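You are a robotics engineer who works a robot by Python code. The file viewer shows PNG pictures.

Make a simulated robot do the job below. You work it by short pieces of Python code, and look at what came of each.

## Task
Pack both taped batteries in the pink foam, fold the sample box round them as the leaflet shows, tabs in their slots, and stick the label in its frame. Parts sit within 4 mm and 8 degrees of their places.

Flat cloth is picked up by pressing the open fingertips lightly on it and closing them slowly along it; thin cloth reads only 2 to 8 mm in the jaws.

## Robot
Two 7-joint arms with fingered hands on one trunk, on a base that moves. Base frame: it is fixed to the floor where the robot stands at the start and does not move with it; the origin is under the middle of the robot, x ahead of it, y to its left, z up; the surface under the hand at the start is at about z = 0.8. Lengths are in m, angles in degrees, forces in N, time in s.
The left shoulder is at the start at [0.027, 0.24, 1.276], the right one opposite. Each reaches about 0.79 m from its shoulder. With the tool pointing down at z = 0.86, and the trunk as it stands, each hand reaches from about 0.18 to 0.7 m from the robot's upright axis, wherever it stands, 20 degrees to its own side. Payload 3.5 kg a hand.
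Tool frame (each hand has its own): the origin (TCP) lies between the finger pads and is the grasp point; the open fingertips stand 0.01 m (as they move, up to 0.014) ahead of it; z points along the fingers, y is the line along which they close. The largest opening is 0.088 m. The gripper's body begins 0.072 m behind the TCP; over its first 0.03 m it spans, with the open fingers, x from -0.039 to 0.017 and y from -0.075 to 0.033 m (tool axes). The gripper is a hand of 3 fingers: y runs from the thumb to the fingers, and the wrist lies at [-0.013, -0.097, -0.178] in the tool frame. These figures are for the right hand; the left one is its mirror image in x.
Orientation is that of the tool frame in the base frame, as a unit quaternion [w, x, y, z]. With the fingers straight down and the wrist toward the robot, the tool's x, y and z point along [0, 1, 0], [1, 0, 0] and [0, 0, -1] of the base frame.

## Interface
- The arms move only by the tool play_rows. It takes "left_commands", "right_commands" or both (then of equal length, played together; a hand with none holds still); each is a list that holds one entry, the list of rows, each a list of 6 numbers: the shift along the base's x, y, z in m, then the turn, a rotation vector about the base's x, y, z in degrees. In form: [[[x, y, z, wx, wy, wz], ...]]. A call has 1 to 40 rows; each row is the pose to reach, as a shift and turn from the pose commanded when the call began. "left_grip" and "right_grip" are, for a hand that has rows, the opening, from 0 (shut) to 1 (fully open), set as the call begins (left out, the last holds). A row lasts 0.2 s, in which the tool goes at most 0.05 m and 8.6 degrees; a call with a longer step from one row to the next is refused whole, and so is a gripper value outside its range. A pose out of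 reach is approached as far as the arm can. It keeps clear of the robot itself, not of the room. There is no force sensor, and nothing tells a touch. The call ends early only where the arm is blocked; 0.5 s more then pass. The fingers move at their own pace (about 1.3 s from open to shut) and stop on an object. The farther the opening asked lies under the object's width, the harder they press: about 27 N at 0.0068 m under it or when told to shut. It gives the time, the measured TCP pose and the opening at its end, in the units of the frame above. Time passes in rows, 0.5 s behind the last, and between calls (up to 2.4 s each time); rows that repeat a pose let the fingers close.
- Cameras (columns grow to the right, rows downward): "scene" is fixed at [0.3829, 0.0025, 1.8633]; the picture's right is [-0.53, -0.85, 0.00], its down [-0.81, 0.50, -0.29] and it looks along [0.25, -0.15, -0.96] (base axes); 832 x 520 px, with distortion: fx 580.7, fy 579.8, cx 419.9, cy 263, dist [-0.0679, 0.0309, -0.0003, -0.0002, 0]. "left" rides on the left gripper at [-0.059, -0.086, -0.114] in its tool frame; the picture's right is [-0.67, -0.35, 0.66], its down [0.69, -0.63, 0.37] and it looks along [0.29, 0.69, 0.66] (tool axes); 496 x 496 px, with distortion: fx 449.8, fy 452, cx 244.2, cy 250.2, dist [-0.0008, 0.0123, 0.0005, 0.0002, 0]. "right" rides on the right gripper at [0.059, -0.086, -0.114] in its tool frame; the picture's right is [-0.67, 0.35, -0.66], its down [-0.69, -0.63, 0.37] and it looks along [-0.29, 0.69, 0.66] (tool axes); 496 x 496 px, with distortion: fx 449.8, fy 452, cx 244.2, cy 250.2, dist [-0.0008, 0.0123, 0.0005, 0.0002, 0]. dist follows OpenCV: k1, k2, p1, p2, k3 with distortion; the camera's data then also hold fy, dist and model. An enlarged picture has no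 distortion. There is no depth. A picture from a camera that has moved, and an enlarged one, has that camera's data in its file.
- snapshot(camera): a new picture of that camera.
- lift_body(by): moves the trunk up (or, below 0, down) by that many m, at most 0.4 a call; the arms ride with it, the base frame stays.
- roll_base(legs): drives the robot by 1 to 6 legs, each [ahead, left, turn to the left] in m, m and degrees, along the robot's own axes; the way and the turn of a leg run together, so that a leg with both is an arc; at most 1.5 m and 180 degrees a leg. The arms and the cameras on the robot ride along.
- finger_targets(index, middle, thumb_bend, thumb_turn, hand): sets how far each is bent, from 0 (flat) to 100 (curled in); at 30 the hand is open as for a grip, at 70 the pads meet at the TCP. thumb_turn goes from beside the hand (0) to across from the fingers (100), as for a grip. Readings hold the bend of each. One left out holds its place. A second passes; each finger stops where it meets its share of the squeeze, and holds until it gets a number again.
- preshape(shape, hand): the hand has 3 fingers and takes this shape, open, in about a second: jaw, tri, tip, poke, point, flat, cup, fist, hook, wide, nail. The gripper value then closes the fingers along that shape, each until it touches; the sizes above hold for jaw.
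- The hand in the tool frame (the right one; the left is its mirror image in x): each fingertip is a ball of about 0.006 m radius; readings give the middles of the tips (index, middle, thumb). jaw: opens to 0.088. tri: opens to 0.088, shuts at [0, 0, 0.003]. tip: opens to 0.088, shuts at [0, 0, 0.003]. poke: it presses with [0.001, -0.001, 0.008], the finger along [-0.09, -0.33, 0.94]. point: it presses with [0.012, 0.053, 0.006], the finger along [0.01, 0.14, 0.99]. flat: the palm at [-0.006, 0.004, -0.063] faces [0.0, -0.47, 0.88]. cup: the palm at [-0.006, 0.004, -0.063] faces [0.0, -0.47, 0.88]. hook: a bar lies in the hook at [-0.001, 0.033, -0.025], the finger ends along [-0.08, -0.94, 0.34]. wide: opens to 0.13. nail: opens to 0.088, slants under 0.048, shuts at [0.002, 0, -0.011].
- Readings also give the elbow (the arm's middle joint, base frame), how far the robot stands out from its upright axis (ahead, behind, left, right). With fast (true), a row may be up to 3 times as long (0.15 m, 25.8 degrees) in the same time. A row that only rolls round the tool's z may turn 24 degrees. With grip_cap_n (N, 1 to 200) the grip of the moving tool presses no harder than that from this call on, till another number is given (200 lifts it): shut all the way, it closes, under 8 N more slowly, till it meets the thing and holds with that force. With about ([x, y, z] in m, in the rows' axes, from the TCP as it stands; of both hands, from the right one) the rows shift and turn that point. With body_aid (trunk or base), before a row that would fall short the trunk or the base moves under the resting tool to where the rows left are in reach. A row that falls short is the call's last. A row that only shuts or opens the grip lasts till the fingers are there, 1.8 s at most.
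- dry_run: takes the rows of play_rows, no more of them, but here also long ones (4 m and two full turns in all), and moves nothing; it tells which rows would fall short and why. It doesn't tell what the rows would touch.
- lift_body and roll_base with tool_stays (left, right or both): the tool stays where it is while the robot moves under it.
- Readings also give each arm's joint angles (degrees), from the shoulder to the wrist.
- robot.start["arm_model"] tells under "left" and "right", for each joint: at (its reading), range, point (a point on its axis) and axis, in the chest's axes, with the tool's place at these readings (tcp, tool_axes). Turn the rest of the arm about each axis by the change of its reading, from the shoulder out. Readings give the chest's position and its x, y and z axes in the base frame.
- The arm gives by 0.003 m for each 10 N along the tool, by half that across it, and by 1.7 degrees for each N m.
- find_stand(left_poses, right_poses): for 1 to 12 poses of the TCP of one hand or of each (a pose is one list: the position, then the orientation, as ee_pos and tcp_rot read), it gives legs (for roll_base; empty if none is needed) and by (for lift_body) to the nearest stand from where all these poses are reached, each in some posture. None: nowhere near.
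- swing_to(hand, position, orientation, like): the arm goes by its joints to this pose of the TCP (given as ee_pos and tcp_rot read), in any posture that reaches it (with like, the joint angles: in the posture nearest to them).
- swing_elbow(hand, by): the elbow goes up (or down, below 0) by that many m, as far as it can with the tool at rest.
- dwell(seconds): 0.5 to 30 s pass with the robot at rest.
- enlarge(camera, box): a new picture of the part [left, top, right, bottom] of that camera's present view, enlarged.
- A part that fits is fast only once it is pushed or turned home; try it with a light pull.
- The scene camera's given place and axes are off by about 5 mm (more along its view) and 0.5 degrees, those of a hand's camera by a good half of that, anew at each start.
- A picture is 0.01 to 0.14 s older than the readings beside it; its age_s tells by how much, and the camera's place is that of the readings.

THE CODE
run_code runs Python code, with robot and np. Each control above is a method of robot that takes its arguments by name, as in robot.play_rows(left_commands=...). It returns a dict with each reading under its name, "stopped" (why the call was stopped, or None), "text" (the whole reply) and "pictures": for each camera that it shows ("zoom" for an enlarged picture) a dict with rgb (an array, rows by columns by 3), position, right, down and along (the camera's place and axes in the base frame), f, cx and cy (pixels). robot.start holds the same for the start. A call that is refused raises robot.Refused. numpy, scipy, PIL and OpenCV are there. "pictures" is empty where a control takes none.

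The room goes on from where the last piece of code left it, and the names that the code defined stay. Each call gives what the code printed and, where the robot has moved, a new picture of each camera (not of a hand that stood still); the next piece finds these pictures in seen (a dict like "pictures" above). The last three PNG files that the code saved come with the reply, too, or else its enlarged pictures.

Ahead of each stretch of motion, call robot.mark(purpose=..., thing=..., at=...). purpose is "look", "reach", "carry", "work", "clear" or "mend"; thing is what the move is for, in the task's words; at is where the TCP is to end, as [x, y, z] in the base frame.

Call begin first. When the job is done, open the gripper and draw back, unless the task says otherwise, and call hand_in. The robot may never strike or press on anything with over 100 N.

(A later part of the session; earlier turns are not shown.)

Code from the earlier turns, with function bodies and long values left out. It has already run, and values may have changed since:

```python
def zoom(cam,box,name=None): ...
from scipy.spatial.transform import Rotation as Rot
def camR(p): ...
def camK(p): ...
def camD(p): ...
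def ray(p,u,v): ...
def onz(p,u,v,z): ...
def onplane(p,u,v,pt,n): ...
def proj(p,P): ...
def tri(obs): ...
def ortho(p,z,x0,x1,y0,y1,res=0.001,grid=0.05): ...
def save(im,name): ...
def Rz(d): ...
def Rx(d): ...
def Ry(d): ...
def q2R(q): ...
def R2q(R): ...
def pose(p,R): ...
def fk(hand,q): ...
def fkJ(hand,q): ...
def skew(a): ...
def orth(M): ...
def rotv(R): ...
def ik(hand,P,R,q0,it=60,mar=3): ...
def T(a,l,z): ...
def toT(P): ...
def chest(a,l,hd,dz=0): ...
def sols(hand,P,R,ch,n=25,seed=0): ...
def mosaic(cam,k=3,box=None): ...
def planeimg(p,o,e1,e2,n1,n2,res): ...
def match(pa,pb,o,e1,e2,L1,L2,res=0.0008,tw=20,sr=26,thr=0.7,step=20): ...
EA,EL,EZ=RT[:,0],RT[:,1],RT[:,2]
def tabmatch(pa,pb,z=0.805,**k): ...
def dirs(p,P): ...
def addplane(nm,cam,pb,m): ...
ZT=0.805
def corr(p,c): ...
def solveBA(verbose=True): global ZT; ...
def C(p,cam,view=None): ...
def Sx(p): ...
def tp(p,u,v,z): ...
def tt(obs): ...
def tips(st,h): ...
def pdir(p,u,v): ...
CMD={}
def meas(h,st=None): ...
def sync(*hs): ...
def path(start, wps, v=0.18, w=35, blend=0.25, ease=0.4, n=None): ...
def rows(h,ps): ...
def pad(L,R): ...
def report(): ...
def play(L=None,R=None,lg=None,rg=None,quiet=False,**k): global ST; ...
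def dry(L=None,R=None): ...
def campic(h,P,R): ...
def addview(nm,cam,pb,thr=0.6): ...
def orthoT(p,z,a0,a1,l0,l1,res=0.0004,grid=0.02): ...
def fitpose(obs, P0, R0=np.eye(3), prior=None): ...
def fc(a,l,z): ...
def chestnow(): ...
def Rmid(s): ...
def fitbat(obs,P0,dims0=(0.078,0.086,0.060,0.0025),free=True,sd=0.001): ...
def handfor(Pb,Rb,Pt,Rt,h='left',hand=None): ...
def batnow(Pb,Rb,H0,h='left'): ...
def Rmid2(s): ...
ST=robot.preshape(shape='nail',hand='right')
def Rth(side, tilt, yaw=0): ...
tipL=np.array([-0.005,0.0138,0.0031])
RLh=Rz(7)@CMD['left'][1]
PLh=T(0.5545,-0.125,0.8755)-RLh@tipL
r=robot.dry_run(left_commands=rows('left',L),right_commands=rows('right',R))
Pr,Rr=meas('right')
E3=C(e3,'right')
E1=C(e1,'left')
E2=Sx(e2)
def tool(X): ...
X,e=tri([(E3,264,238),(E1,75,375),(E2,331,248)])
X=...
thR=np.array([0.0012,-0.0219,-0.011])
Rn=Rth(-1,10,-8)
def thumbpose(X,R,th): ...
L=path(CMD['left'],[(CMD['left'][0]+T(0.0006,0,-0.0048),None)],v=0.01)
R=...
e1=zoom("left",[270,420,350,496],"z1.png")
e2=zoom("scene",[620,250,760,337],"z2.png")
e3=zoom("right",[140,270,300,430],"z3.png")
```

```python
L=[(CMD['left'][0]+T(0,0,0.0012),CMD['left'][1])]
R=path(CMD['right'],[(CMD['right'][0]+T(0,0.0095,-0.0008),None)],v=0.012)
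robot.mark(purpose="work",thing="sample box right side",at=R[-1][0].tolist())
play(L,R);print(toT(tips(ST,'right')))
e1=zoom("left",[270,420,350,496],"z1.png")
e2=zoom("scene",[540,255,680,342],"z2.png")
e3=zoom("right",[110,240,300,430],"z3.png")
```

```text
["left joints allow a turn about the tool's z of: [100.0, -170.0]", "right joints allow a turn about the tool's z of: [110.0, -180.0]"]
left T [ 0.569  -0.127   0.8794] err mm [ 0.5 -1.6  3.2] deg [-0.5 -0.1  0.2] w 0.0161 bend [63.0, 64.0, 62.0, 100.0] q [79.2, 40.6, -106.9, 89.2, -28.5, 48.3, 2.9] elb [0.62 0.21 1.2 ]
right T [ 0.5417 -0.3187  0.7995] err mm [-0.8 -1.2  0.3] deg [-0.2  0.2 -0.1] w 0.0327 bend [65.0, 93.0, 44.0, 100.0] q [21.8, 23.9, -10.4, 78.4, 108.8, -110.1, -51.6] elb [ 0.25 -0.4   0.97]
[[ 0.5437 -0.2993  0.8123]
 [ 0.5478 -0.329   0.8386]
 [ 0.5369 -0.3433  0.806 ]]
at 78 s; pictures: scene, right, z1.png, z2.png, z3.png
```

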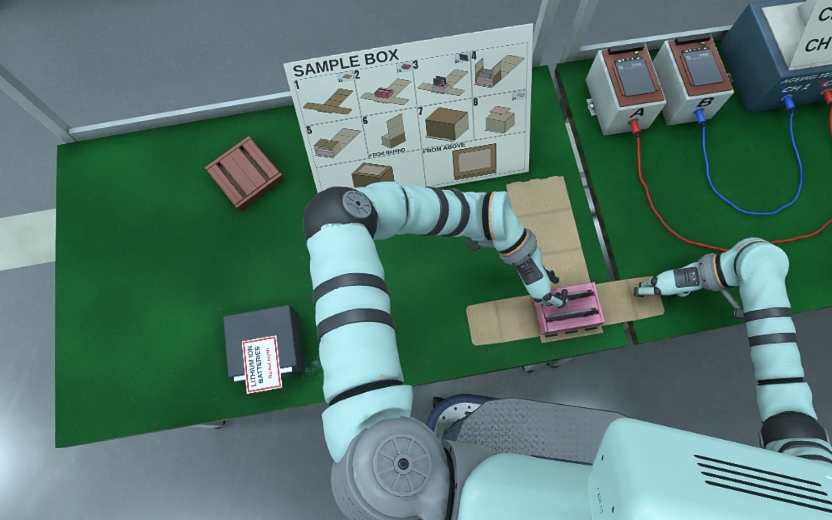

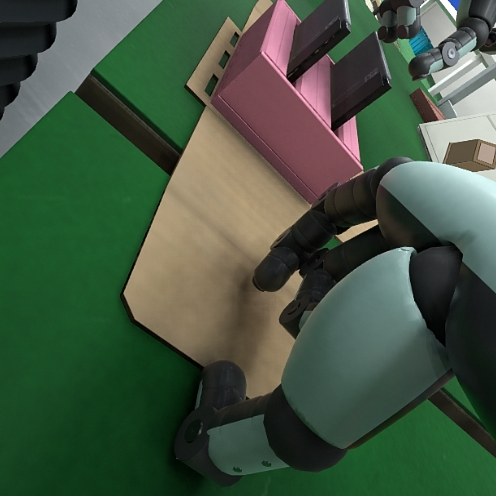

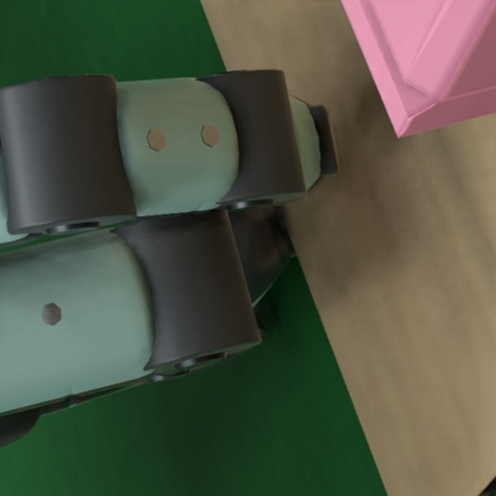

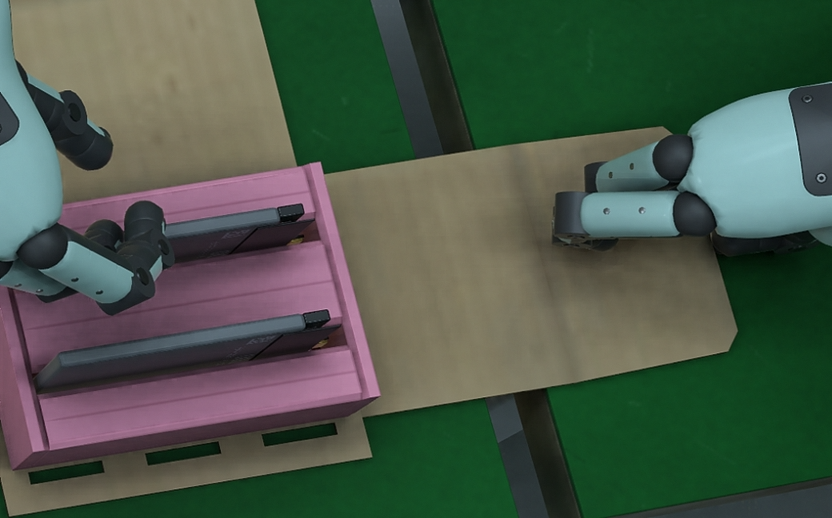

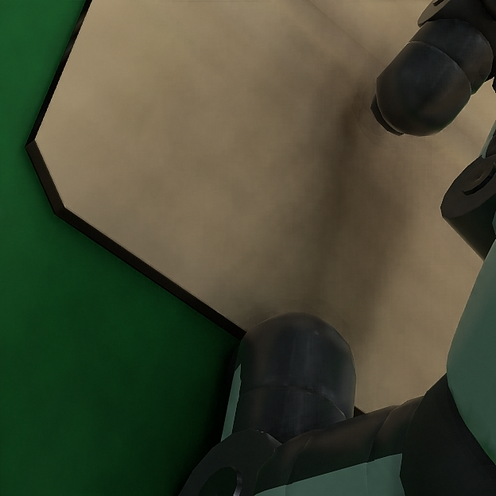

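```python
P0,R0=CMD['right'];X0=P0+R0@thR
R=path(CMD['right'],[thumbpose(X0+T(0,0.0006,0.003),Rth(-1,11,-8),thR),thumbpose(X0+T(0,0.0018,0.009),Rth(-1,15,-8),thR)],v=0.012,w=10,blend=0.1)
robot.mark(purpose="work",thing="sample box right side",at=R[-1][0].tolist())
play(None,R);print(toT(tips(ST,'right')))
e1=zoom("left",[270,410,360,496],"z1.png")
e2=zoom("scene",[540,255,680,342],"z2.png")
e3=zoom("right",[110,240,300,430],"z3.png")
```

```text
["right joints allow a turn about the tool's z of: [120.0, -180.0]"]
left T [ 0.5687 -0.1258  0.8799] err mm [ 0.2 -0.4  3.7] deg [-0.2 -0.   0.1] w 0.016 bend [63.0, 64.0, 62.0, 100.0] q [79.3, 40.6, -107.0, 89.3, -28.5, 48.2, 3.0] elb [0.62 0.21 1.2 ]
right T [ 0.5425 -0.3179  0.8102] err mm [ 0.  -2.8 -0. ] deg [-0.7 -0.1  0.1] w 0.0331 bend [65.0, 93.0, 44.0, 100.0] q [21.7, 24.5, -9.3, 77.7, 114.3, -111.2, -52.4] elb [ 0.25 -0.4   0.98]
[[ 0.5442 -0.2996  0.8245]
 [ 0.5481 -0.3312  0.8485]
 [ 0.5385 -0.344   0.8154]]
at 79 s; pictures: scene, right, z1.png, z2.png, z3.png
```

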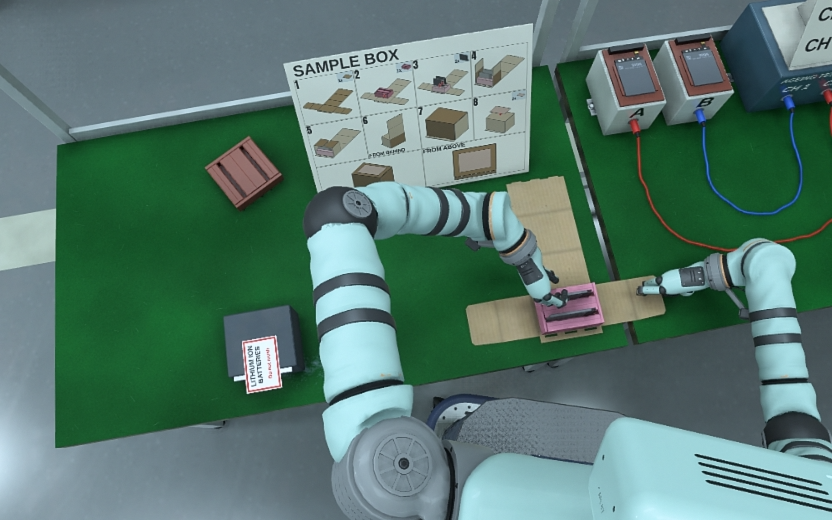

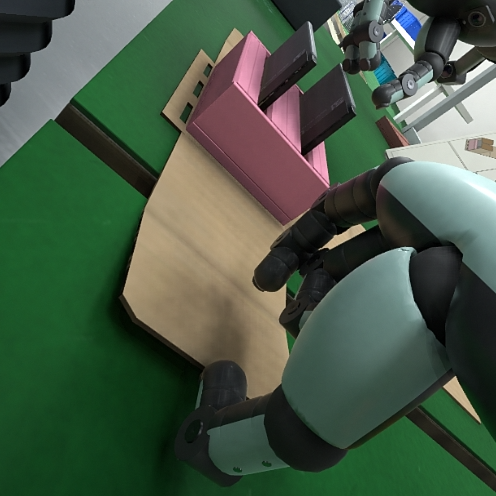

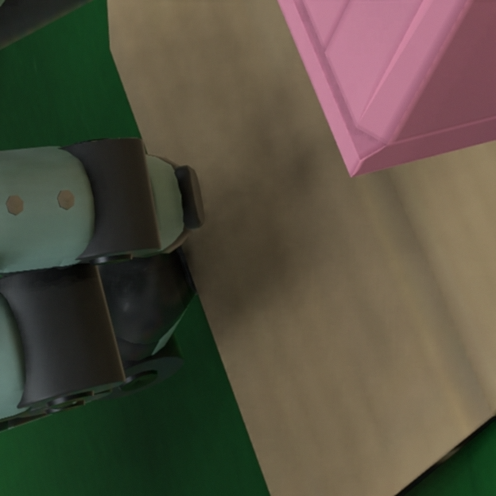

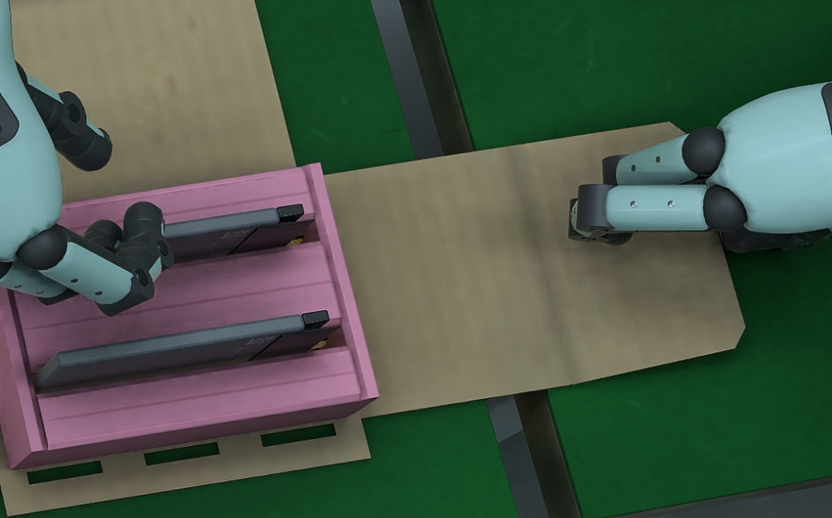

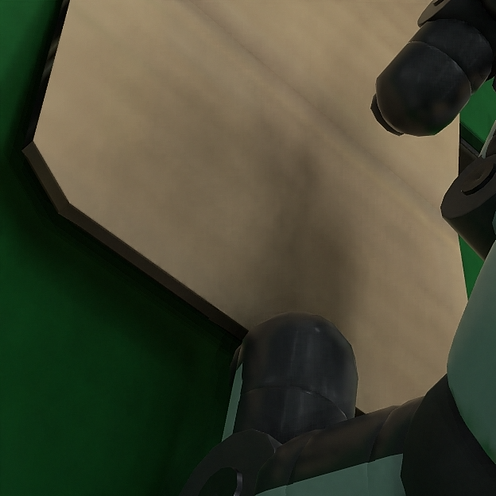

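```python
cr=np.array([-0.2832,0.8024]);wps=[]
for b in (15,22,30,40,50):
    e=cr+0.0548*np.array([-np.cos(np.radians(b)),np.sin(np.radians(b))])+[-0.005,0.0042]
    wps.append(thumbpose(T(0.538,e[0],e[1]),Rth(-1,15-(b-9)*0.15,-8),thR))
R=path(CMD['right'],wps,v=0.03,w=15,blend=0.08)
robot.mark(purpose="work",thing="sample box right side",at=R[-1][0].tolist())
play(None,R);print(toT(tips(ST,'right')))
e2=zoom("scene",[540,255,680,342],"z2.png")
```

```text
["right joints allow a turn about the tool's z of: [120.0, -190.0]"]
left T [ 0.569  -0.1254  0.8801] err mm [0.5 0.  3.9] deg [-0.4  0.1  0.2] w 0.0154 bend [63.0, 64.0, 62.0, 100.0] q [79.2, 40.6, -106.9, 89.2, -28.5, 48.3, 2.9] elb [0.62 0.21 1.2 ]
right T [ 0.5427 -0.3004  0.8423] err mm [0.2 0.1 1.2] deg [-0.4  0.2 -0.1] w 0.031 bend [65.0, 93.0, 48.0, 100.0] q [22.3, 26.8, -13.6, 88.4, 111.0, -110.5, -41.0] elb [ 0.25 -0.41  0.98]
[[ 0.5447 -0.2808  0.8546]
 [ 0.5489 -0.3098  0.8817]
 [ 0.5385 -0.3227  0.8499]]
at 81 s; pictures: scene, right, z2.png
```

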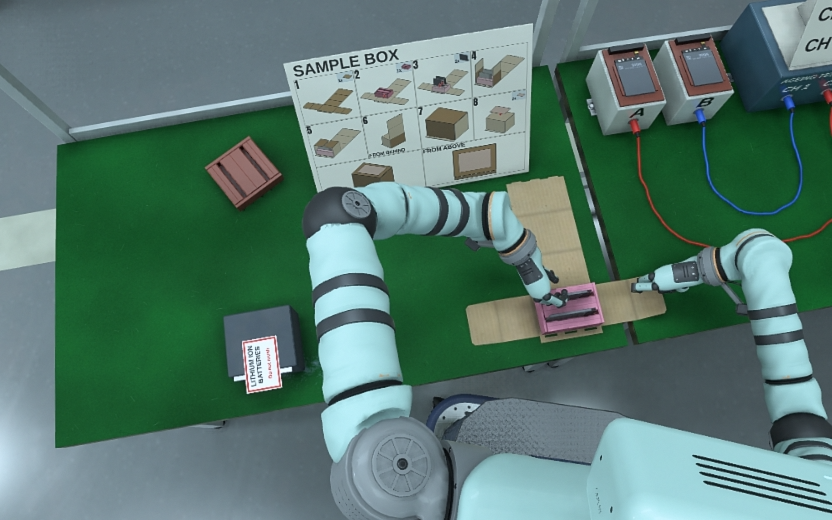

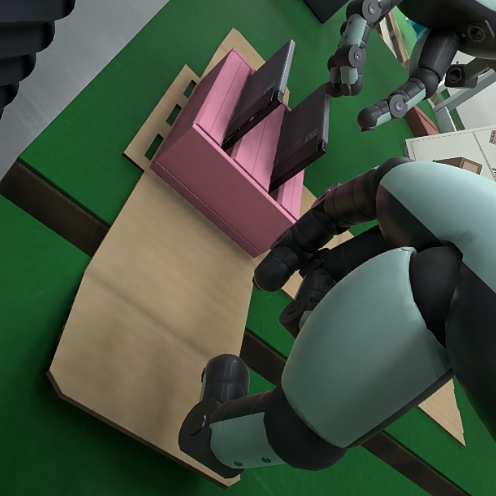

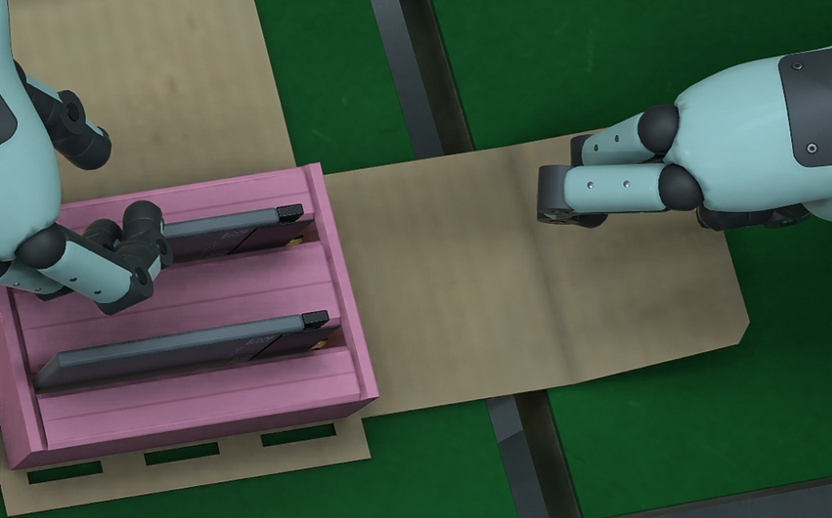

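```python
e3=zoom("right",[30,230,260,496],"z3.png");E2=Sx(e2);B_=C(seen['right'],'right')
print(tt([(E2,749,322),(B_,58,394)]),tt([(E2,739,344),(B_,49,372)]),'crease',tt([(E2,578,384),(B_,86,268)]))
print([tp(E2,*uv,ZT+0.00175) for uv in [(370,458),(7,515),(361,418)]],tp(E2,379,397,ZT+0.036))
```

```text
(array([ 0.5076, -0.3362,  0.8211]), np.float64(0.62)) (array([ 0.5021, -0.3316,  0.8201]), np.float64(1.31)) crease (array([ 0.4993, -0.2838,  0.8062]), np.float64(1.06))
[array([ 0.4859, -0.2135,  0.8032]), array([ 0.4863, -0.0961,  0.8032]), array([ 0.4989, -0.2139,  0.8032])] [ 0.4996 -0.2094  0.8375]
at 81 s; pictures: z3.png
```

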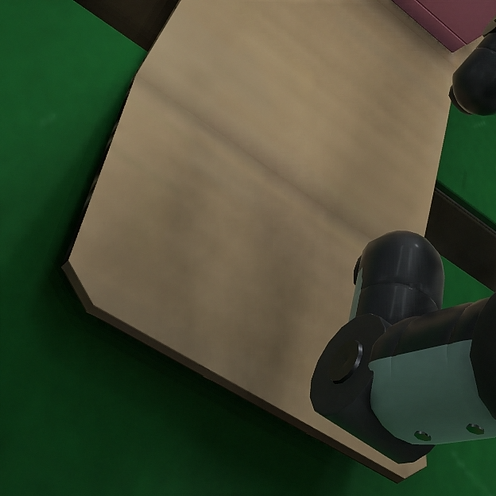

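```python
sync('right')
Hh=np.array([-0.2135,0.8024])
wps=[thumbpose(T(0.538,-0.347,0.838),Rth(-1,18,-8),thR),thumbpose(T(0.538,-0.350,0.8105),Rth(-1,20,-8),thR),thumbpose(T(0.538,-0.340,0.8095),Rth(-1,20,-8),thR)+(0.03,),thumbpose(T(0.538,-0.322,0.8095),Rth(-1,20,-8),thR)+(0.03,)]
R=path(CMD['right'],wps,v=0.06,w=20,blend=0.1)
robot.mark(purpose="reach",thing="sample box right side",at=R[-1][0].tolist())
play(None,R,quiet=True);print(toT(tips(ST,'right')))
e3=zoom("right",[110,240,300,430],"z3.png")
```

```text
["right joints allow a turn about the tool's z of: [120.0, -170.0]"]
[[ 0.5429 -0.2818  0.8215]
 [ 0.5464 -0.3156  0.8424]
 [ 0.5377 -0.3227  0.8091]]
at 84 s; pictures: scene, right, z3.png
```

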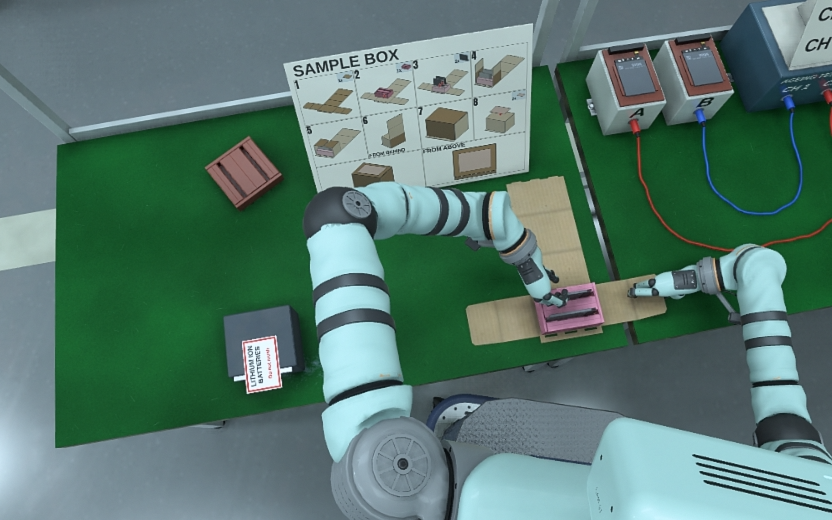

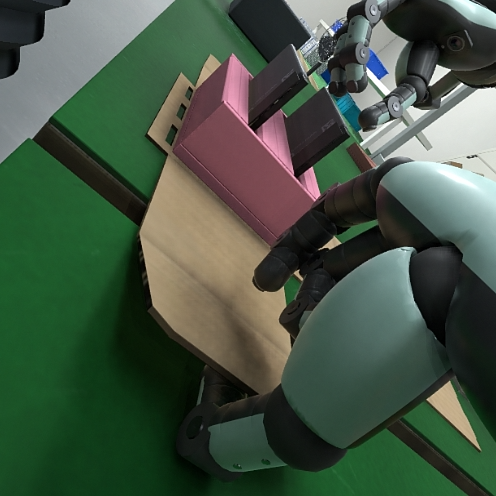

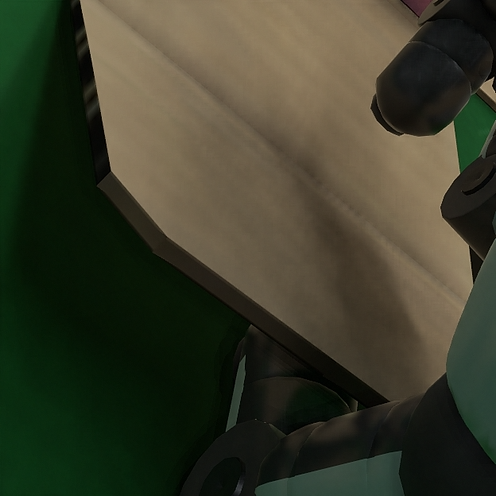

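```python
def arcR(g,rho=0.1085): return T(0.538,Hh[0]-rho*np.cos(np.radians(g)),Hh[1]+rho*np.sin(np.radians(g)))
wps=[thumbpose(arcR(g),Rth(-1,20+15*g/95,-8),thR) for g in np.arange(10,91,10)]
R=path(CMD['right'],wps,v=0.08,w=20,blend=0.08)
robot.mark(purpose="work",thing="sample box right side",at=R[-1][0].tolist())
play(None,R);print(toT(tips(ST,'right')))
e2=zoom("scene",[520,250,660,350],"z2.png")
e1=robot.snapshot(camera='left')['pictures']['left'];save(e1['rgb'],'z1.png')
```

```text
["right joints allow a turn about the tool's z of: [110.0, -190.0]"]
left T [ 0.5691 -0.1252  0.8805] err mm [0.6 0.2 4.3] deg [-0.4  0.1  0.2] w 0.0159 bend [64.0, 64.0, 62.0, 100.0] q [79.3, 40.5, -106.9, 89.0, -28.5, 48.4, 2.9] elb [0.62 0.21 1.19]
right T [ 0.5416 -0.1915  0.9129] err mm [-1.  -1.9 -1.2] deg [ 0.2 -0.4 -0.2] w 0.0318 bend [65.0, 93.0, 46.0, 100.0] q [18.3, 17.4, -11.4, 95.7, 123.1, -104.3, -39.7] elb [ 0.24 -0.37  0.96]
[[ 0.5425 -0.1792  0.9326]
 [ 0.5452 -0.2172  0.9446]
 [ 0.5372 -0.217   0.9078]]
at 87 s; pictures: scene, right, z2.png, z1.png
```

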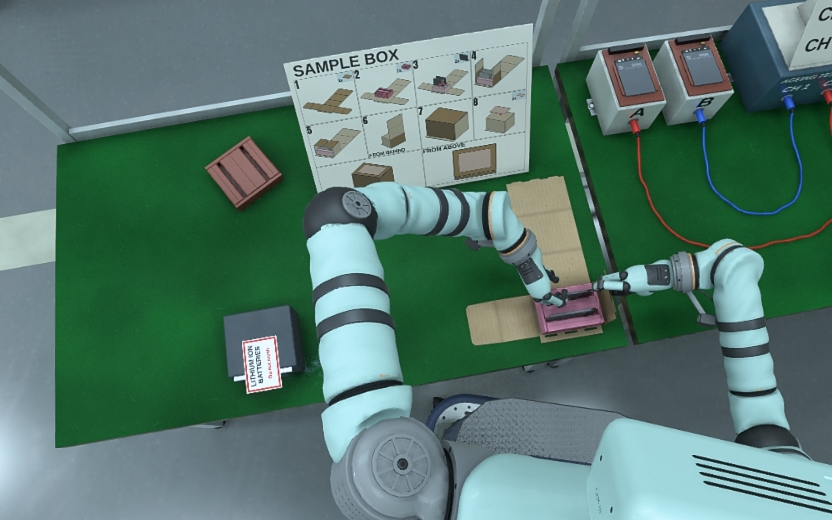

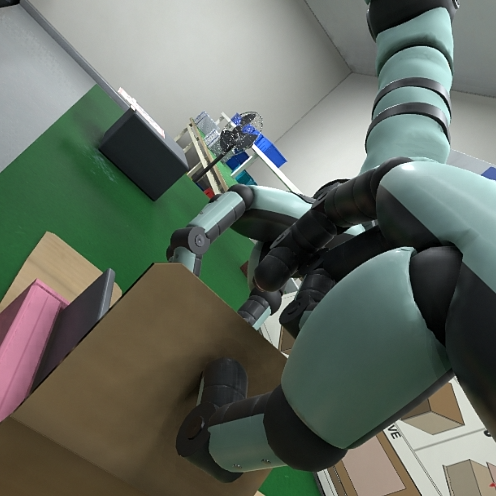

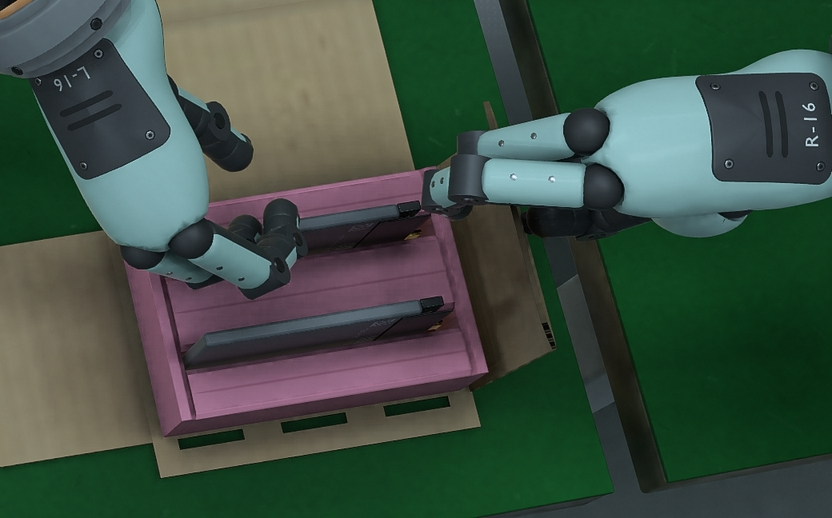

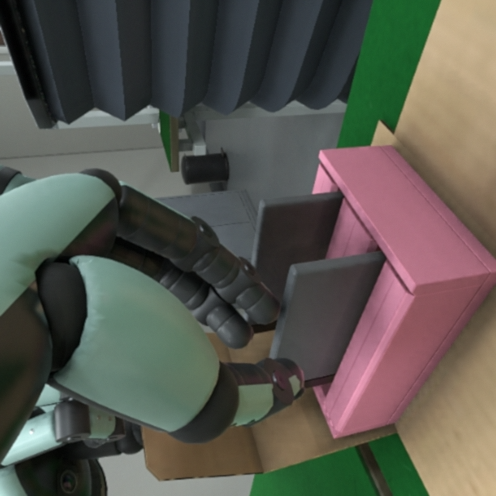

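```python
def ona(p,u,v,a): return toT(onplane(p,u,v,T(a,0,0),EA))
def onl(p,u,v,l): return toT(onplane(p,u,v,T(0,l,0),EL))
E2=Sx(e2);L_=C(e1,'left');B_=C(seen['right'],'right')
def onsph(p,u,v,c,rad):
    # point on ray at distance rad from hinge line (along a) through c=(l,z)
    o,d=ray(p,u,v);o=toT(o);d=toT(d);oc=o[1:]-c;A=d[1:]@d[1:];B=2*oc@d[1:];Cc=oc@oc-rad**2
    D=np.sqrt(max(0,B*B-4*A*Cc));return [o+d*t for t in ((-B-D)/2/A,(-B+D)/2/A)]
print('crease',ona(E2,554,349,0.4995),ona(L_,264,472,0.5785),onsph(L_,264,472,Hh,0.0695),tt([(E2,554,349),(B_,10,418)]))
print('end',tt([(E2,545,322),(B_,179,263)]),ona(L_,146,466,0.571),ona(L_,155,479,0.576))
```

```text
crease [ 0.4995 -0.2225  0.8698] [ 0.5785 -0.224   0.8695] [array([ 0.5818, -0.2132,  0.8719]), array([ 0.5727, -0.2431,  0.8653])] (array([ 0.4997, -0.2222,  0.871 ]), np.float64(0.39))
end (array([ 0.5035, -0.2034,  0.923 ]), np.float64(2.95)) [ 0.571  -0.2015  0.9226] [ 0.576  -0.2045  0.9196]
at 87 s; pictures: none, as the robot has not moved
```

```python
R=path(CMD['right'],[thumbpose(arcR(g),Rth(-1,37,-8),thR) for g in (98,106)],v=0.04,w=20,blend=0.08)
robot.mark(purpose="work",thing="sample box right side",at=R[-1][0].tolist())
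play(None,R);print(toT(tips(ST,'right')))
e2=zoom("scene",[520,250,660,350],"z2.png")
```

```text
["right joints allow a turn about the tool's z of: [100.0, -190.0]"]
left T [ 0.5695 -0.1251  0.8801] err mm [1.  0.3 3.9] deg [-0.4  0.1  0.2] w 0.017 bend [63.0, 64.0, 62.0, 100.0] q [79.3, 40.5, -106.9, 89.0, -28.5, 48.4, 2.9] elb [0.62 0.21 1.19]
right T [ 0.5419 -0.1601  0.9114] err mm [-0.6 -0.2  0.3] deg [ 0.  -0.2 -0.4] w 0.0318 bend [65.0, 93.0, 46.0, 100.0] q [17.1, 13.8, -12.8, 95.9, 120.5, -101.9, -41.3] elb [ 0.24 -0.35  0.95]
[[ 0.5427 -0.1487  0.9317]
 [ 0.5453 -0.1872  0.9419]
 [ 0.5374 -0.1853  0.9051]]
at 89 s; pictures: scene, right, z2.png
```

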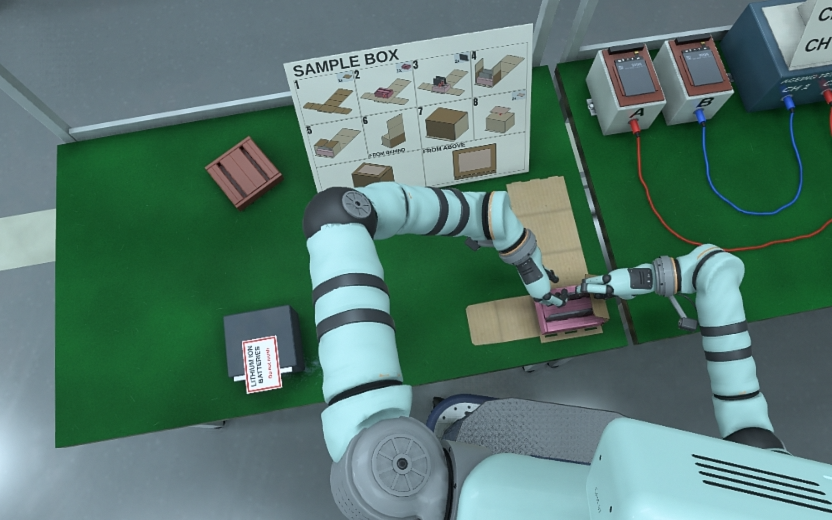

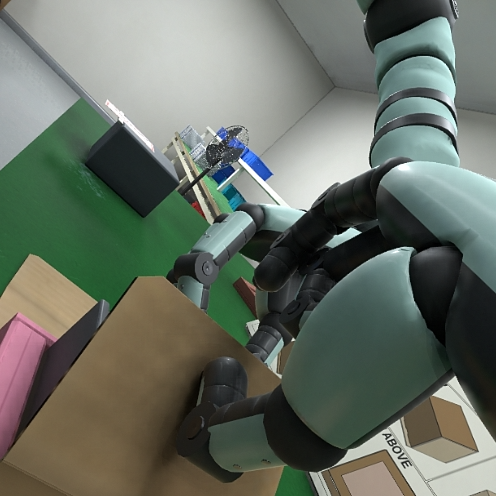

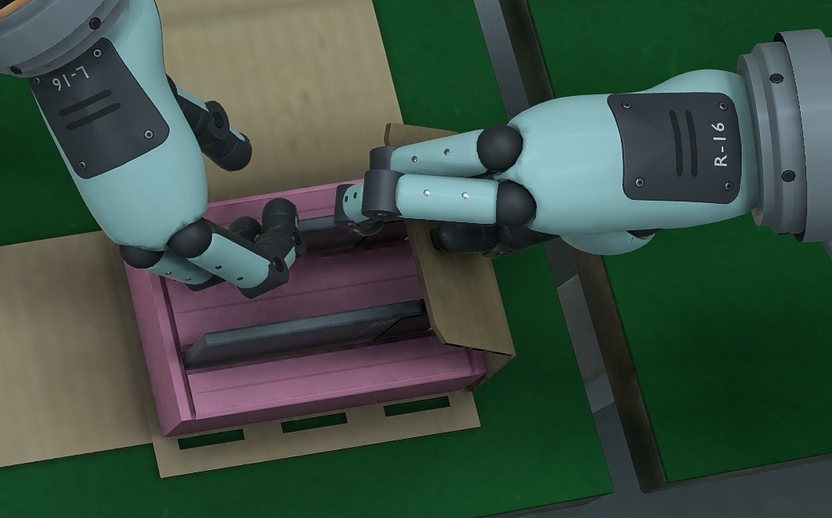

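```python
E2=Sx(e2);print('crease pressed',ona(E2,514,355,0.4995),'end',ona(E2,428,324,0.507))
PLm,RLm=meas('left');CMD['left']=(CMD['left'][0],CMD['left'][1])
RL1=Rth(1,10,8)
def slerp(Ra,Rb,s): return Rot.from_rotvec(s*Rot.from_matrix(Rb@Ra.T).as_rotvec()).as_matrix()@Ra
L=path(CMD['left'],[(PLm+T(0,0.006,0.018),RLm,0.05),(T(0.56,-0.03,0.90),slerp(RLm,RL1,0.55))],v=0.12,blend=0.15)
R=path(CMD['right'],[thumbpose(T(0.545,-0.225,0.925),Rth(-1,35,-4),thR),thumbpose(T(0.612,-0.225,0.915),Rth(-1,30,5),thR),thumbpose(T(0.612,-0.17,0.85),Rth(-1,15,5),thR)],v=0.11,blend=0.15)
L,R=pad(L,R)
r=robot.dry_run(left_commands=rows('left',L),right_commands=rows('right',R));print(r['text'])
robot.mark(purpose="reach",thing="sample box left side",at=T(0.545,0.015,0.82).tolist())
if 'every row' in r['text']:
    play(L,R)
    ST=robot.preshape(shape='nail',hand='left')
    e2=zoom("scene",[500,240,660,350],"z2.png")
```

```text
crease pressed [ 0.4995 -0.2083  0.8706] end [ 0.507  -0.167   0.9168]
every row is in reach
left fingertips at the last pose, as now bent (base frame): [[0.492, -0.248, 0.9], [0.501, -0.258, 0.905], [0.517, -0.237, 0.895]]
right fingertips at the last pose, as now bent (base frame): [[0.513, -0.35, 0.859], [0.511, -0.383, 0.882], [0.5, -0.392, 0.848]]
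["left joints allow a turn about the tool's z of: [130.0, -150.0]", "right joints allow a turn about the tool's z of: [110.0, -180.0]"]
left T [ 0.5614 -0.0312  0.8998] err mm [ 1.4 -1.2 -0.2] deg [ 0.  -0.2  0. ] w 0.0149 bend [63.0, 64.0, 62.0, 100.0] q [74.6, 65.0, -108.4, 118.3, -4.3, 12.0, 34.5] elb [0.59 0.33 1.22]
right T [ 0.6113 -0.1468  0.8421] err mm [ 0.2 -0.8 -2.9] deg [ 0.1 -0.   0.1] w 0.0318 bend [65.0, 93.0, 46.0, 100.0] q [39.5, 12.5, -29.1, 67.8, 111.1, -101.1, -50.7] elb [ 0.35 -0.35  1.01]
at 94 s; pictures: scene, right, left, z2.png
```

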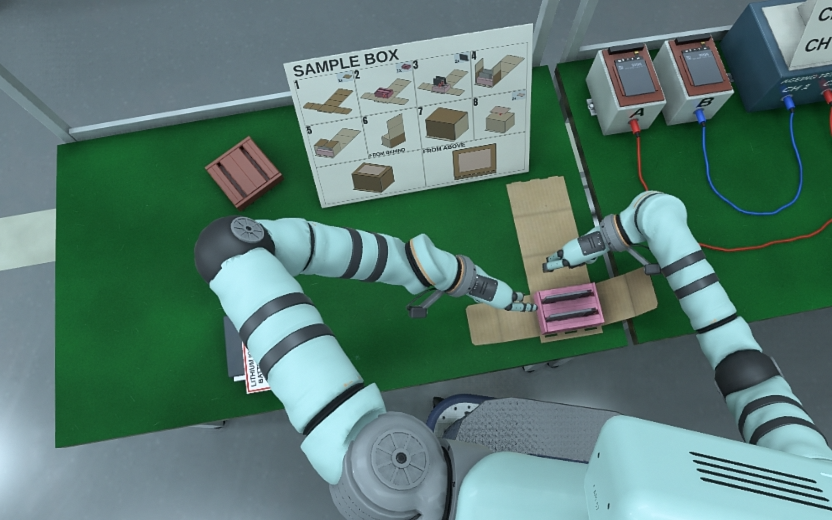

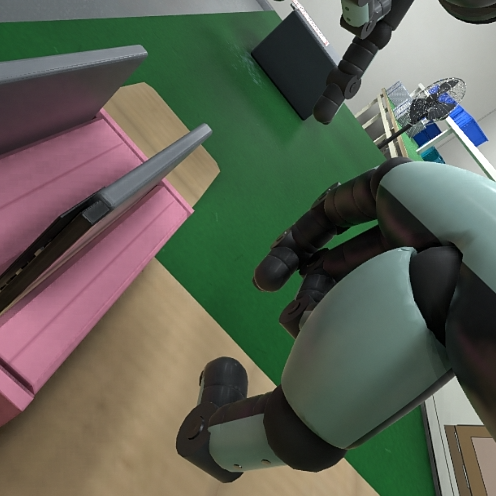

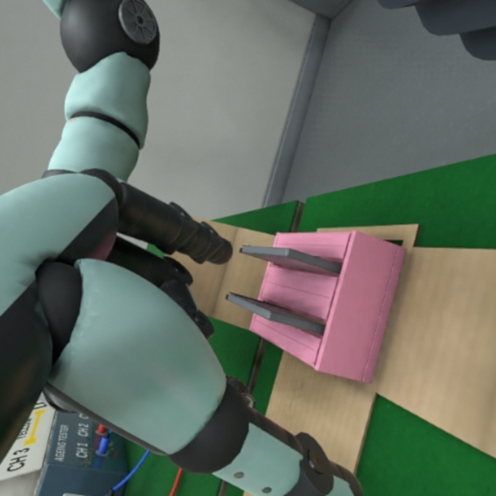

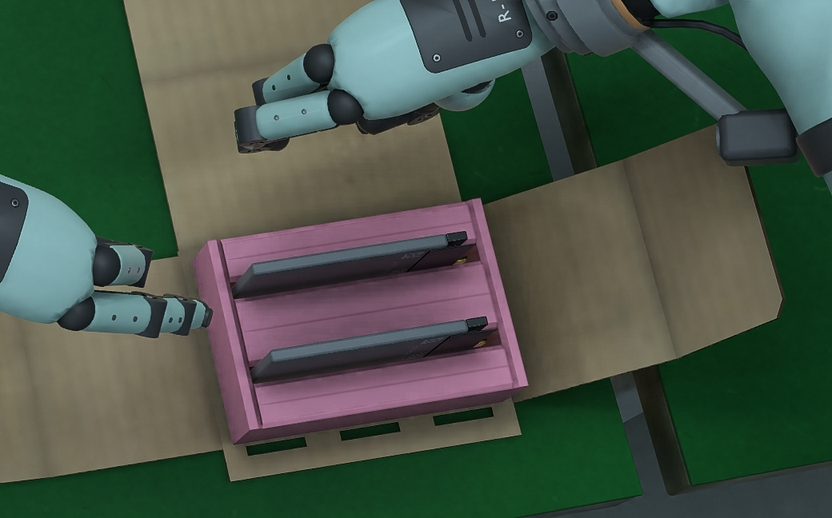

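```python
E2=Sx(e2)
def wing(p,cuv,euv,H,sgn):
    c=ona(p,*cuv,0.4993);print(' crease on a-plane',c)
    cs=onsph(p,*cuv,H,0.0697);print(' crease on circle',cs)
    c=min(cs,key=lambda x:abs(x[0]-0.4993));es=onsph(p,*euv,c[1:],0.056);print(' end',es,ona(p,*euv,0.5072))
wing(E2,(677,358),(783,298),Hh,-1)
print(ona(E2,623,159,0.5788),ona(E2,778,318,0.5015))
s1=robot.snapshot(camera='scene')['pictures']['scene']
e3=zoom("scene",[580,255,680,335],"z3.png")
e1=zoom("left",[160,190,330,360],"z1.png")
print(ST['text'])
```

```text
crease on a-plane [ 0.4993 -0.2633  0.8514]
 crease on circle [array([ 0.4994, -0.2635,  0.851 ]), array([ 0.5065, -0.2832,  0.8019])]
 end [array([ 0.5075, -0.2869,  0.9019]), array([ 0.5183, -0.317 ,  0.8347])] [ 0.5072 -0.2862  0.9036]
[ 0.5788 -0.2629  0.8528] [ 0.5015 -0.2858  0.8957]
clock: 93.2
left_ee_pos: [0.5066, -0.2437, 0.8998]
left_tcp_rot: [0.205, 0.868, -0.446, 0.082]
left_width: 0.0758
left_shape: nail
left_bend: [32.0, 91.0, 35.0, 98.0]
left_fingertips: [[0.0003, 0.0489, 0.0019], [0.0074, -0.0037, -0.0355], [0.0004, -0.0486, 0.001]]
left_joint angles: [74.6, 65.1, -108.4, 118.3, -4.3, 12.0, 34.5]
left_elbow: [0.6702, 0.0834, 1.2235]
right_ee_pos: [0.5086, -0.3696, 0.8421]
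right_tcp_rot: [0.02, 0.15, 0.98, 0.13]
right_width: 0.0318
right_shape: nail
right_bend: [65.0, 93.0, 46.0, 100.0]
right_fingertips: [[0.0008, 0.0213, -0.0093], [-0.0074, -0.0026, -0.0402], [0.0008, -0.0242, -0.0104]]
right_joint angles: [39.5, 12.5, -29.1, 67.8, 111.1, -101.1, -50.7]
right_elbow: [0.1935, -0.4574, 1.0061]
trunk travel left (down, up): [-0.305, 0.15]
robot x, y, heading: [0.1821, -0.0939, -39.8]
stands out: [0.551, 0.249, 0.529, 0.34]
chest position: [0.1775, -0.0912, 1.2286]
chest axes: [[0.7658, -0.6399, -0.0637], [0.6411, 0.7674, -0.0007], [0.0494, -0.0403, 0.998]]
at 94 s; pictures: z3.png, z1.png
```

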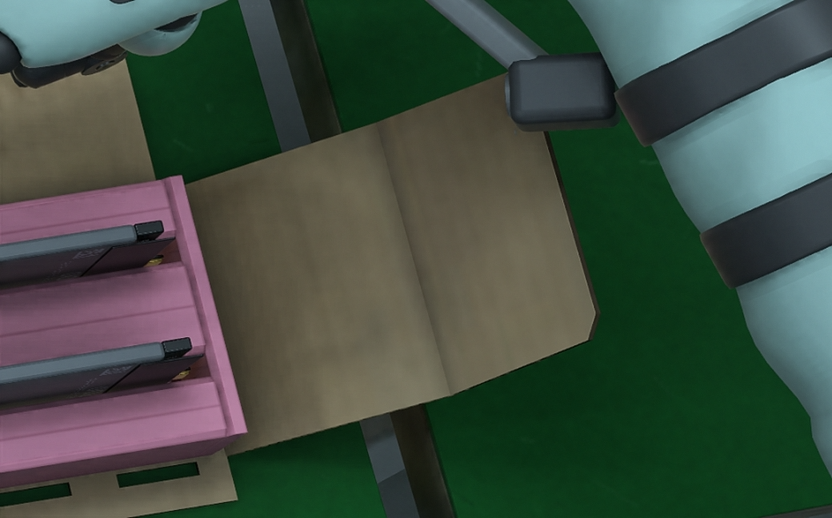

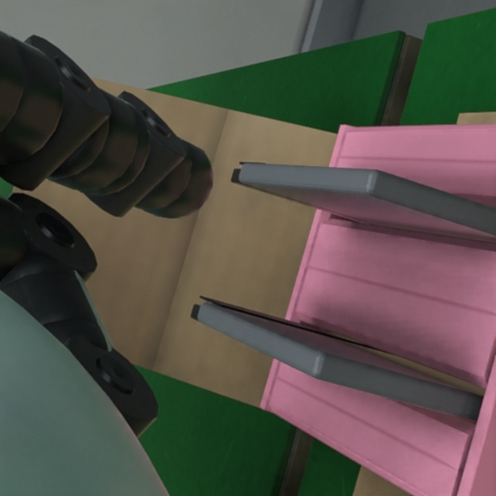

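```python
p=C(seen['right'],'right');print(toT(p['position']),toT(p['along']),toT(p['right']),toT(p['down']))
E3=Sx(e3)
for z in (0.915,0.925,0.935,0.945): print(z,[np.round(tp(E3,*uv,z),3)[:2].tolist() for uv in [(508,60),(515,130),(610,55),(615,125)]])
print(proj(E3,p['position']),proj(E3,T(0.572,-0.287,0.902)))
```

```text
[ 0.5629 -0.264   0.9279] [ 0.2112  0.8658 -0.4537] [0.6472 0.224  0.7287] [ 0.7325 -0.4475 -0.513 ]
0.915 [[0.576, -0.277], [0.557, -0.273], [0.573, -0.304], [0.554, -0.3]]
0.925 [[0.574, -0.272], [0.555, -0.269], [0.571, -0.299], [0.552, -0.295]]
0.935 [[0.571, -0.268], [0.552, -0.265], [0.568, -0.295], [0.55, -0.291]]
0.945 [[0.569, -0.263], [0.55, -0.26], [0.566, -0.29], [0.548, -0.286]]
[[492.3643  99.8133]] [[531.1628  81.9366]]
at 94 s; pictures: none, as the robot has not moved
```

```python
sync()
thL=np.array([-0.0012,-0.0219,-0.011]);ixR=np.array([-0.0006,0.048,0.0023])
RRh=Rth(-1,-5,2);RLn=Rth(1,10,10)
R=path(CMD['right'],[thumbpose(T(0.636,-0.185,0.835),RRh,ixR),thumbpose(T(0.638,-0.195,0.8125),RRh,ixR)+(0.04,)],v=0.08,w=25,blend=0.15)
L=path(CMD['left'],[thumbpose(T(0.553,0.042,0.845),RLn,thL),thumbpose(T(0.553,0.041,0.813),RLn,thL)+(0.05,)],v=0.1,w=30,blend=0.15)
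L,R=pad(L,R)
r=robot.dry_run(left_commands=rows('left',L),right_commands=rows('right',R));print(r['text'])
robot.mark(purpose="reach",thing="sample box left side",at=L[-1][0].tolist())
if 'every row' in r['text']:
    play(L,R,lg=0.36,rg=1.0);print(ST['left_fingertips'],toT(tips(ST,'left')),toT(tips(ST,'right')))
    e2=zoom("scene",[440,220,680,370],"z2.png")
```

```text
every row is in reach
left fingertips at the last pose, as now bent (base frame): [[0.512, -0.245, 0.813], [0.531, -0.189, 0.845], [0.533, -0.149, 0.797]]
right fingertips at the last pose, as now bent (base frame): [[0.504, -0.446, 0.829], [0.504, -0.47, 0.861], [0.489, -0.488, 0.834]]
["left joints allow a turn about the tool's z of: [250.0, -140.0]", "right joints allow a turn about the tool's z of: [120.0, -50.0]"]
left T [0.5581 0.0171 0.8065] err mm [-0.2 -1.   0.5] deg [-0.2  0.   0.3] w 0.0322 bend [66.0, 93.0, 46.0, 100.0] q [46.6, 64.8, -91.6, 117.6, 10.8, -17.7, 54.8] elb [0.54 0.37 1.13]
right T [ 0.639  -0.2414  0.8209] err mm [-0.   1.2  1.9] deg [ 0.1 -0.3 -0. ] w 0.0853 bend [32.0, 93.0, 33.0, 97.0] q [45.0, 18.4, -32.7, 63.7, 99.7, -101.3, -48.4] elb [ 0.37 -0.37  1.03]
[[-0.0008, 0.0215, -0.0113], [0.0068, -0.0034, -0.0394], [-0.0009, -0.0219, -0.0119]] [[ 0.5607 -0.0019  0.8214]
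 [ 0.5629  0.0284  0.8447]
 [ 0.553   0.0402  0.8143]] [[ 0.6378 -0.1952  0.8135]
 [ 0.6462 -0.2403  0.8612]
 [ 0.6402 -0.291   0.8239]]
at 97 s; pictures: scene, right, left, z2.png
```

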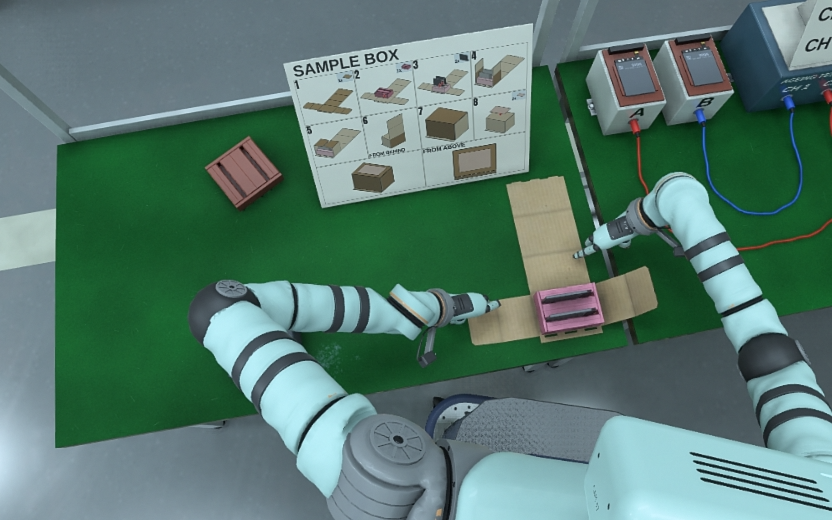

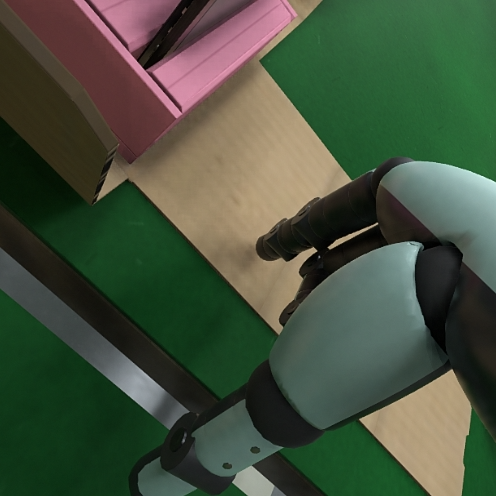

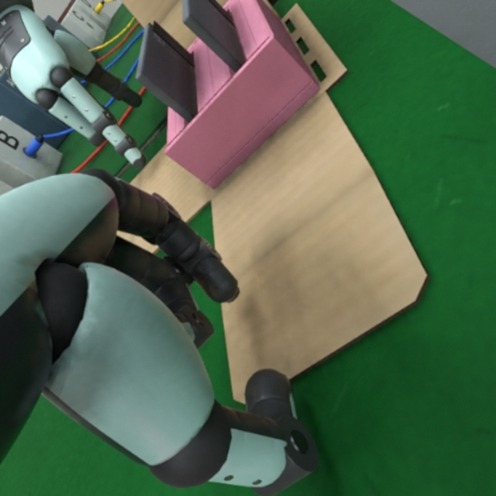

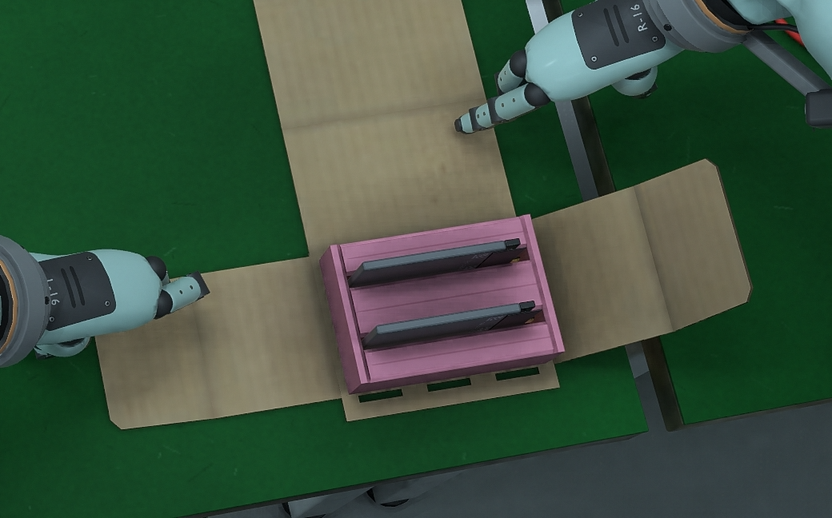

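```python
E2=Sx(e2);L_=C(seen['left'],'left')
print('R wing',ona(E2,672,331,0.4993),ona(E2,751,286,0.5072))
print('L end',tp(E2,111,421,ZT+0.00175),tp(E2,96,338,ZT+0.00175),tp(L_,415,301,ZT+0.00175),tp(L_,296,374,ZT+0.00175),'crease',tp(E2,213,418,ZT+0.00175),tp(E2,341,399,ZT+0.00175))
sync();thL=np.array([-0.001,-0.0219,-0.0115])
R=path(CMD['right'],[(CMD['right'][0]+[0,0,-0.008],None)],v=0.02)
L=path(CMD['left'],[thumbpose(T(0.553,0.040,0.8062),RLn,thL)+(0.015,),thumbpose(T(0.5545,0.0315,0.8058),RLn,thL)+(0.012,)],blend=0.1)
robot.mark(purpose="work",thing="sample box left side",at=L[-1][0].tolist())
play(L,R);print(toT(tips(ST,'left')),toT(tips(ST,'right')))
e1=zoom("left",[220,270,440,490],"z1.png")
```

```text
R wing [ 0.4993 -0.2621  0.8525] [ 0.5072 -0.2846  0.9072]
L end [0.5061 0.0293 0.8032] [0.5521 0.0291 0.8032] [0.5061 0.0311 0.8032] [0.5483 0.0308 0.8032] crease [ 0.4991 -0.0253  0.8032] [ 0.4983 -0.0956  0.8032]
["left joints allow a turn about the tool's z of: [260.0, -140.0]", "right joints allow a turn about the tool's z of: [120.0, -40.0]"]
left T [0.559  0.0108 0.8   ] err mm [-0.5  2.3  1.7] deg [ 0.4  0.3 -0.3] w 0.0322 bend [66.0, 93.0, 45.0, 100.0] q [47.6, 62.7, -92.6, 115.6, 11.7, -17.9, 54.3] elb [0.54 0.37 1.13]
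right T [ 0.6395 -0.2417  0.8128] err mm [ 0.4 -0.3 -0.1] deg [ 0. -0.  0.] w 0.0879 bend [30.0, 93.0, 30.0, 97.0] q [45.0, 17.7, -32.6, 61.7, 98.9, -100.2, -50.3] elb [ 0.37 -0.37  1.03]
[[ 0.5615 -0.0084  0.8147]
 [ 0.5642  0.0217  0.8383]
 [ 0.5539  0.0352  0.8077]] [[ 0.6364 -0.1922  0.8064]
 [ 0.6466 -0.2406  0.8531]
 [ 0.6407 -0.2913  0.8158]]
at 99 s; pictures: scene, right, left, z1.png
```

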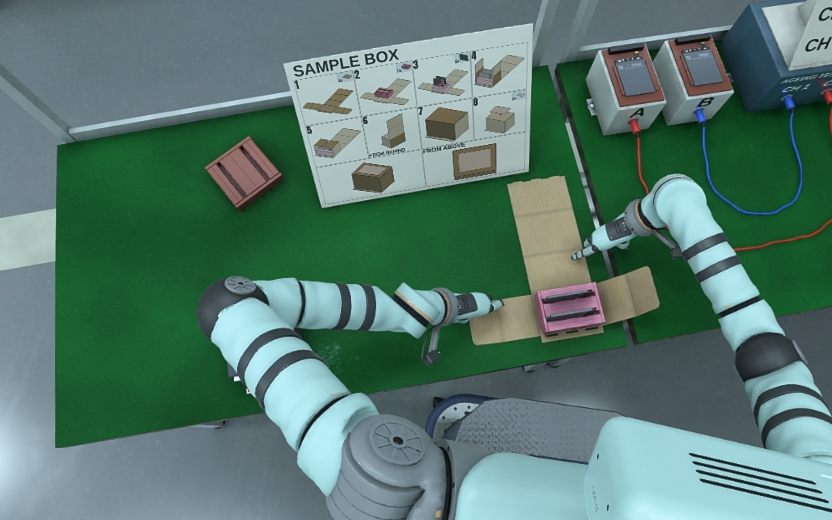

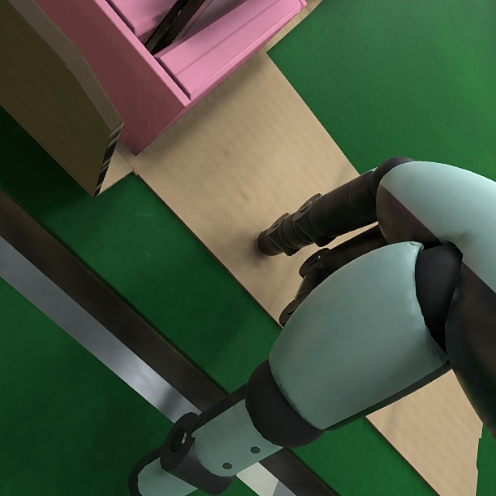

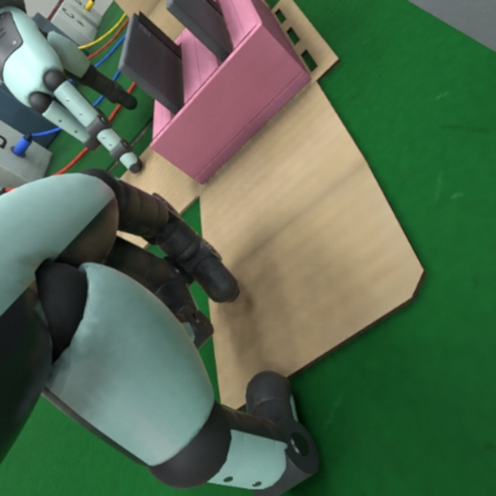

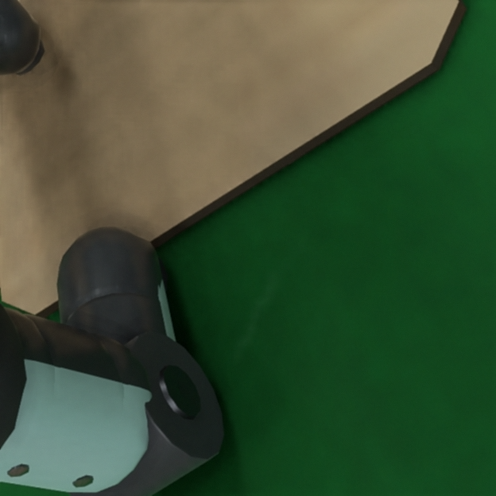

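```python
e2=zoom("scene",[440,220,680,370],"z2.png");E2=Sx(e2)
e3=zoom("left",[85,110,168,193],"z3.png")
L_=C(e1,'left');print(tp(L_,431,64,ZT+0.00175),tp(L_,152,241,ZT+0.00175),toT(tips(ST,'left'))[2])
```

```text
[0.5068 0.0282 0.8032] [0.5487 0.0282 0.8032] [0.5539 0.0352 0.8077]
at 99 s; pictures: z2.png, z3.png
```

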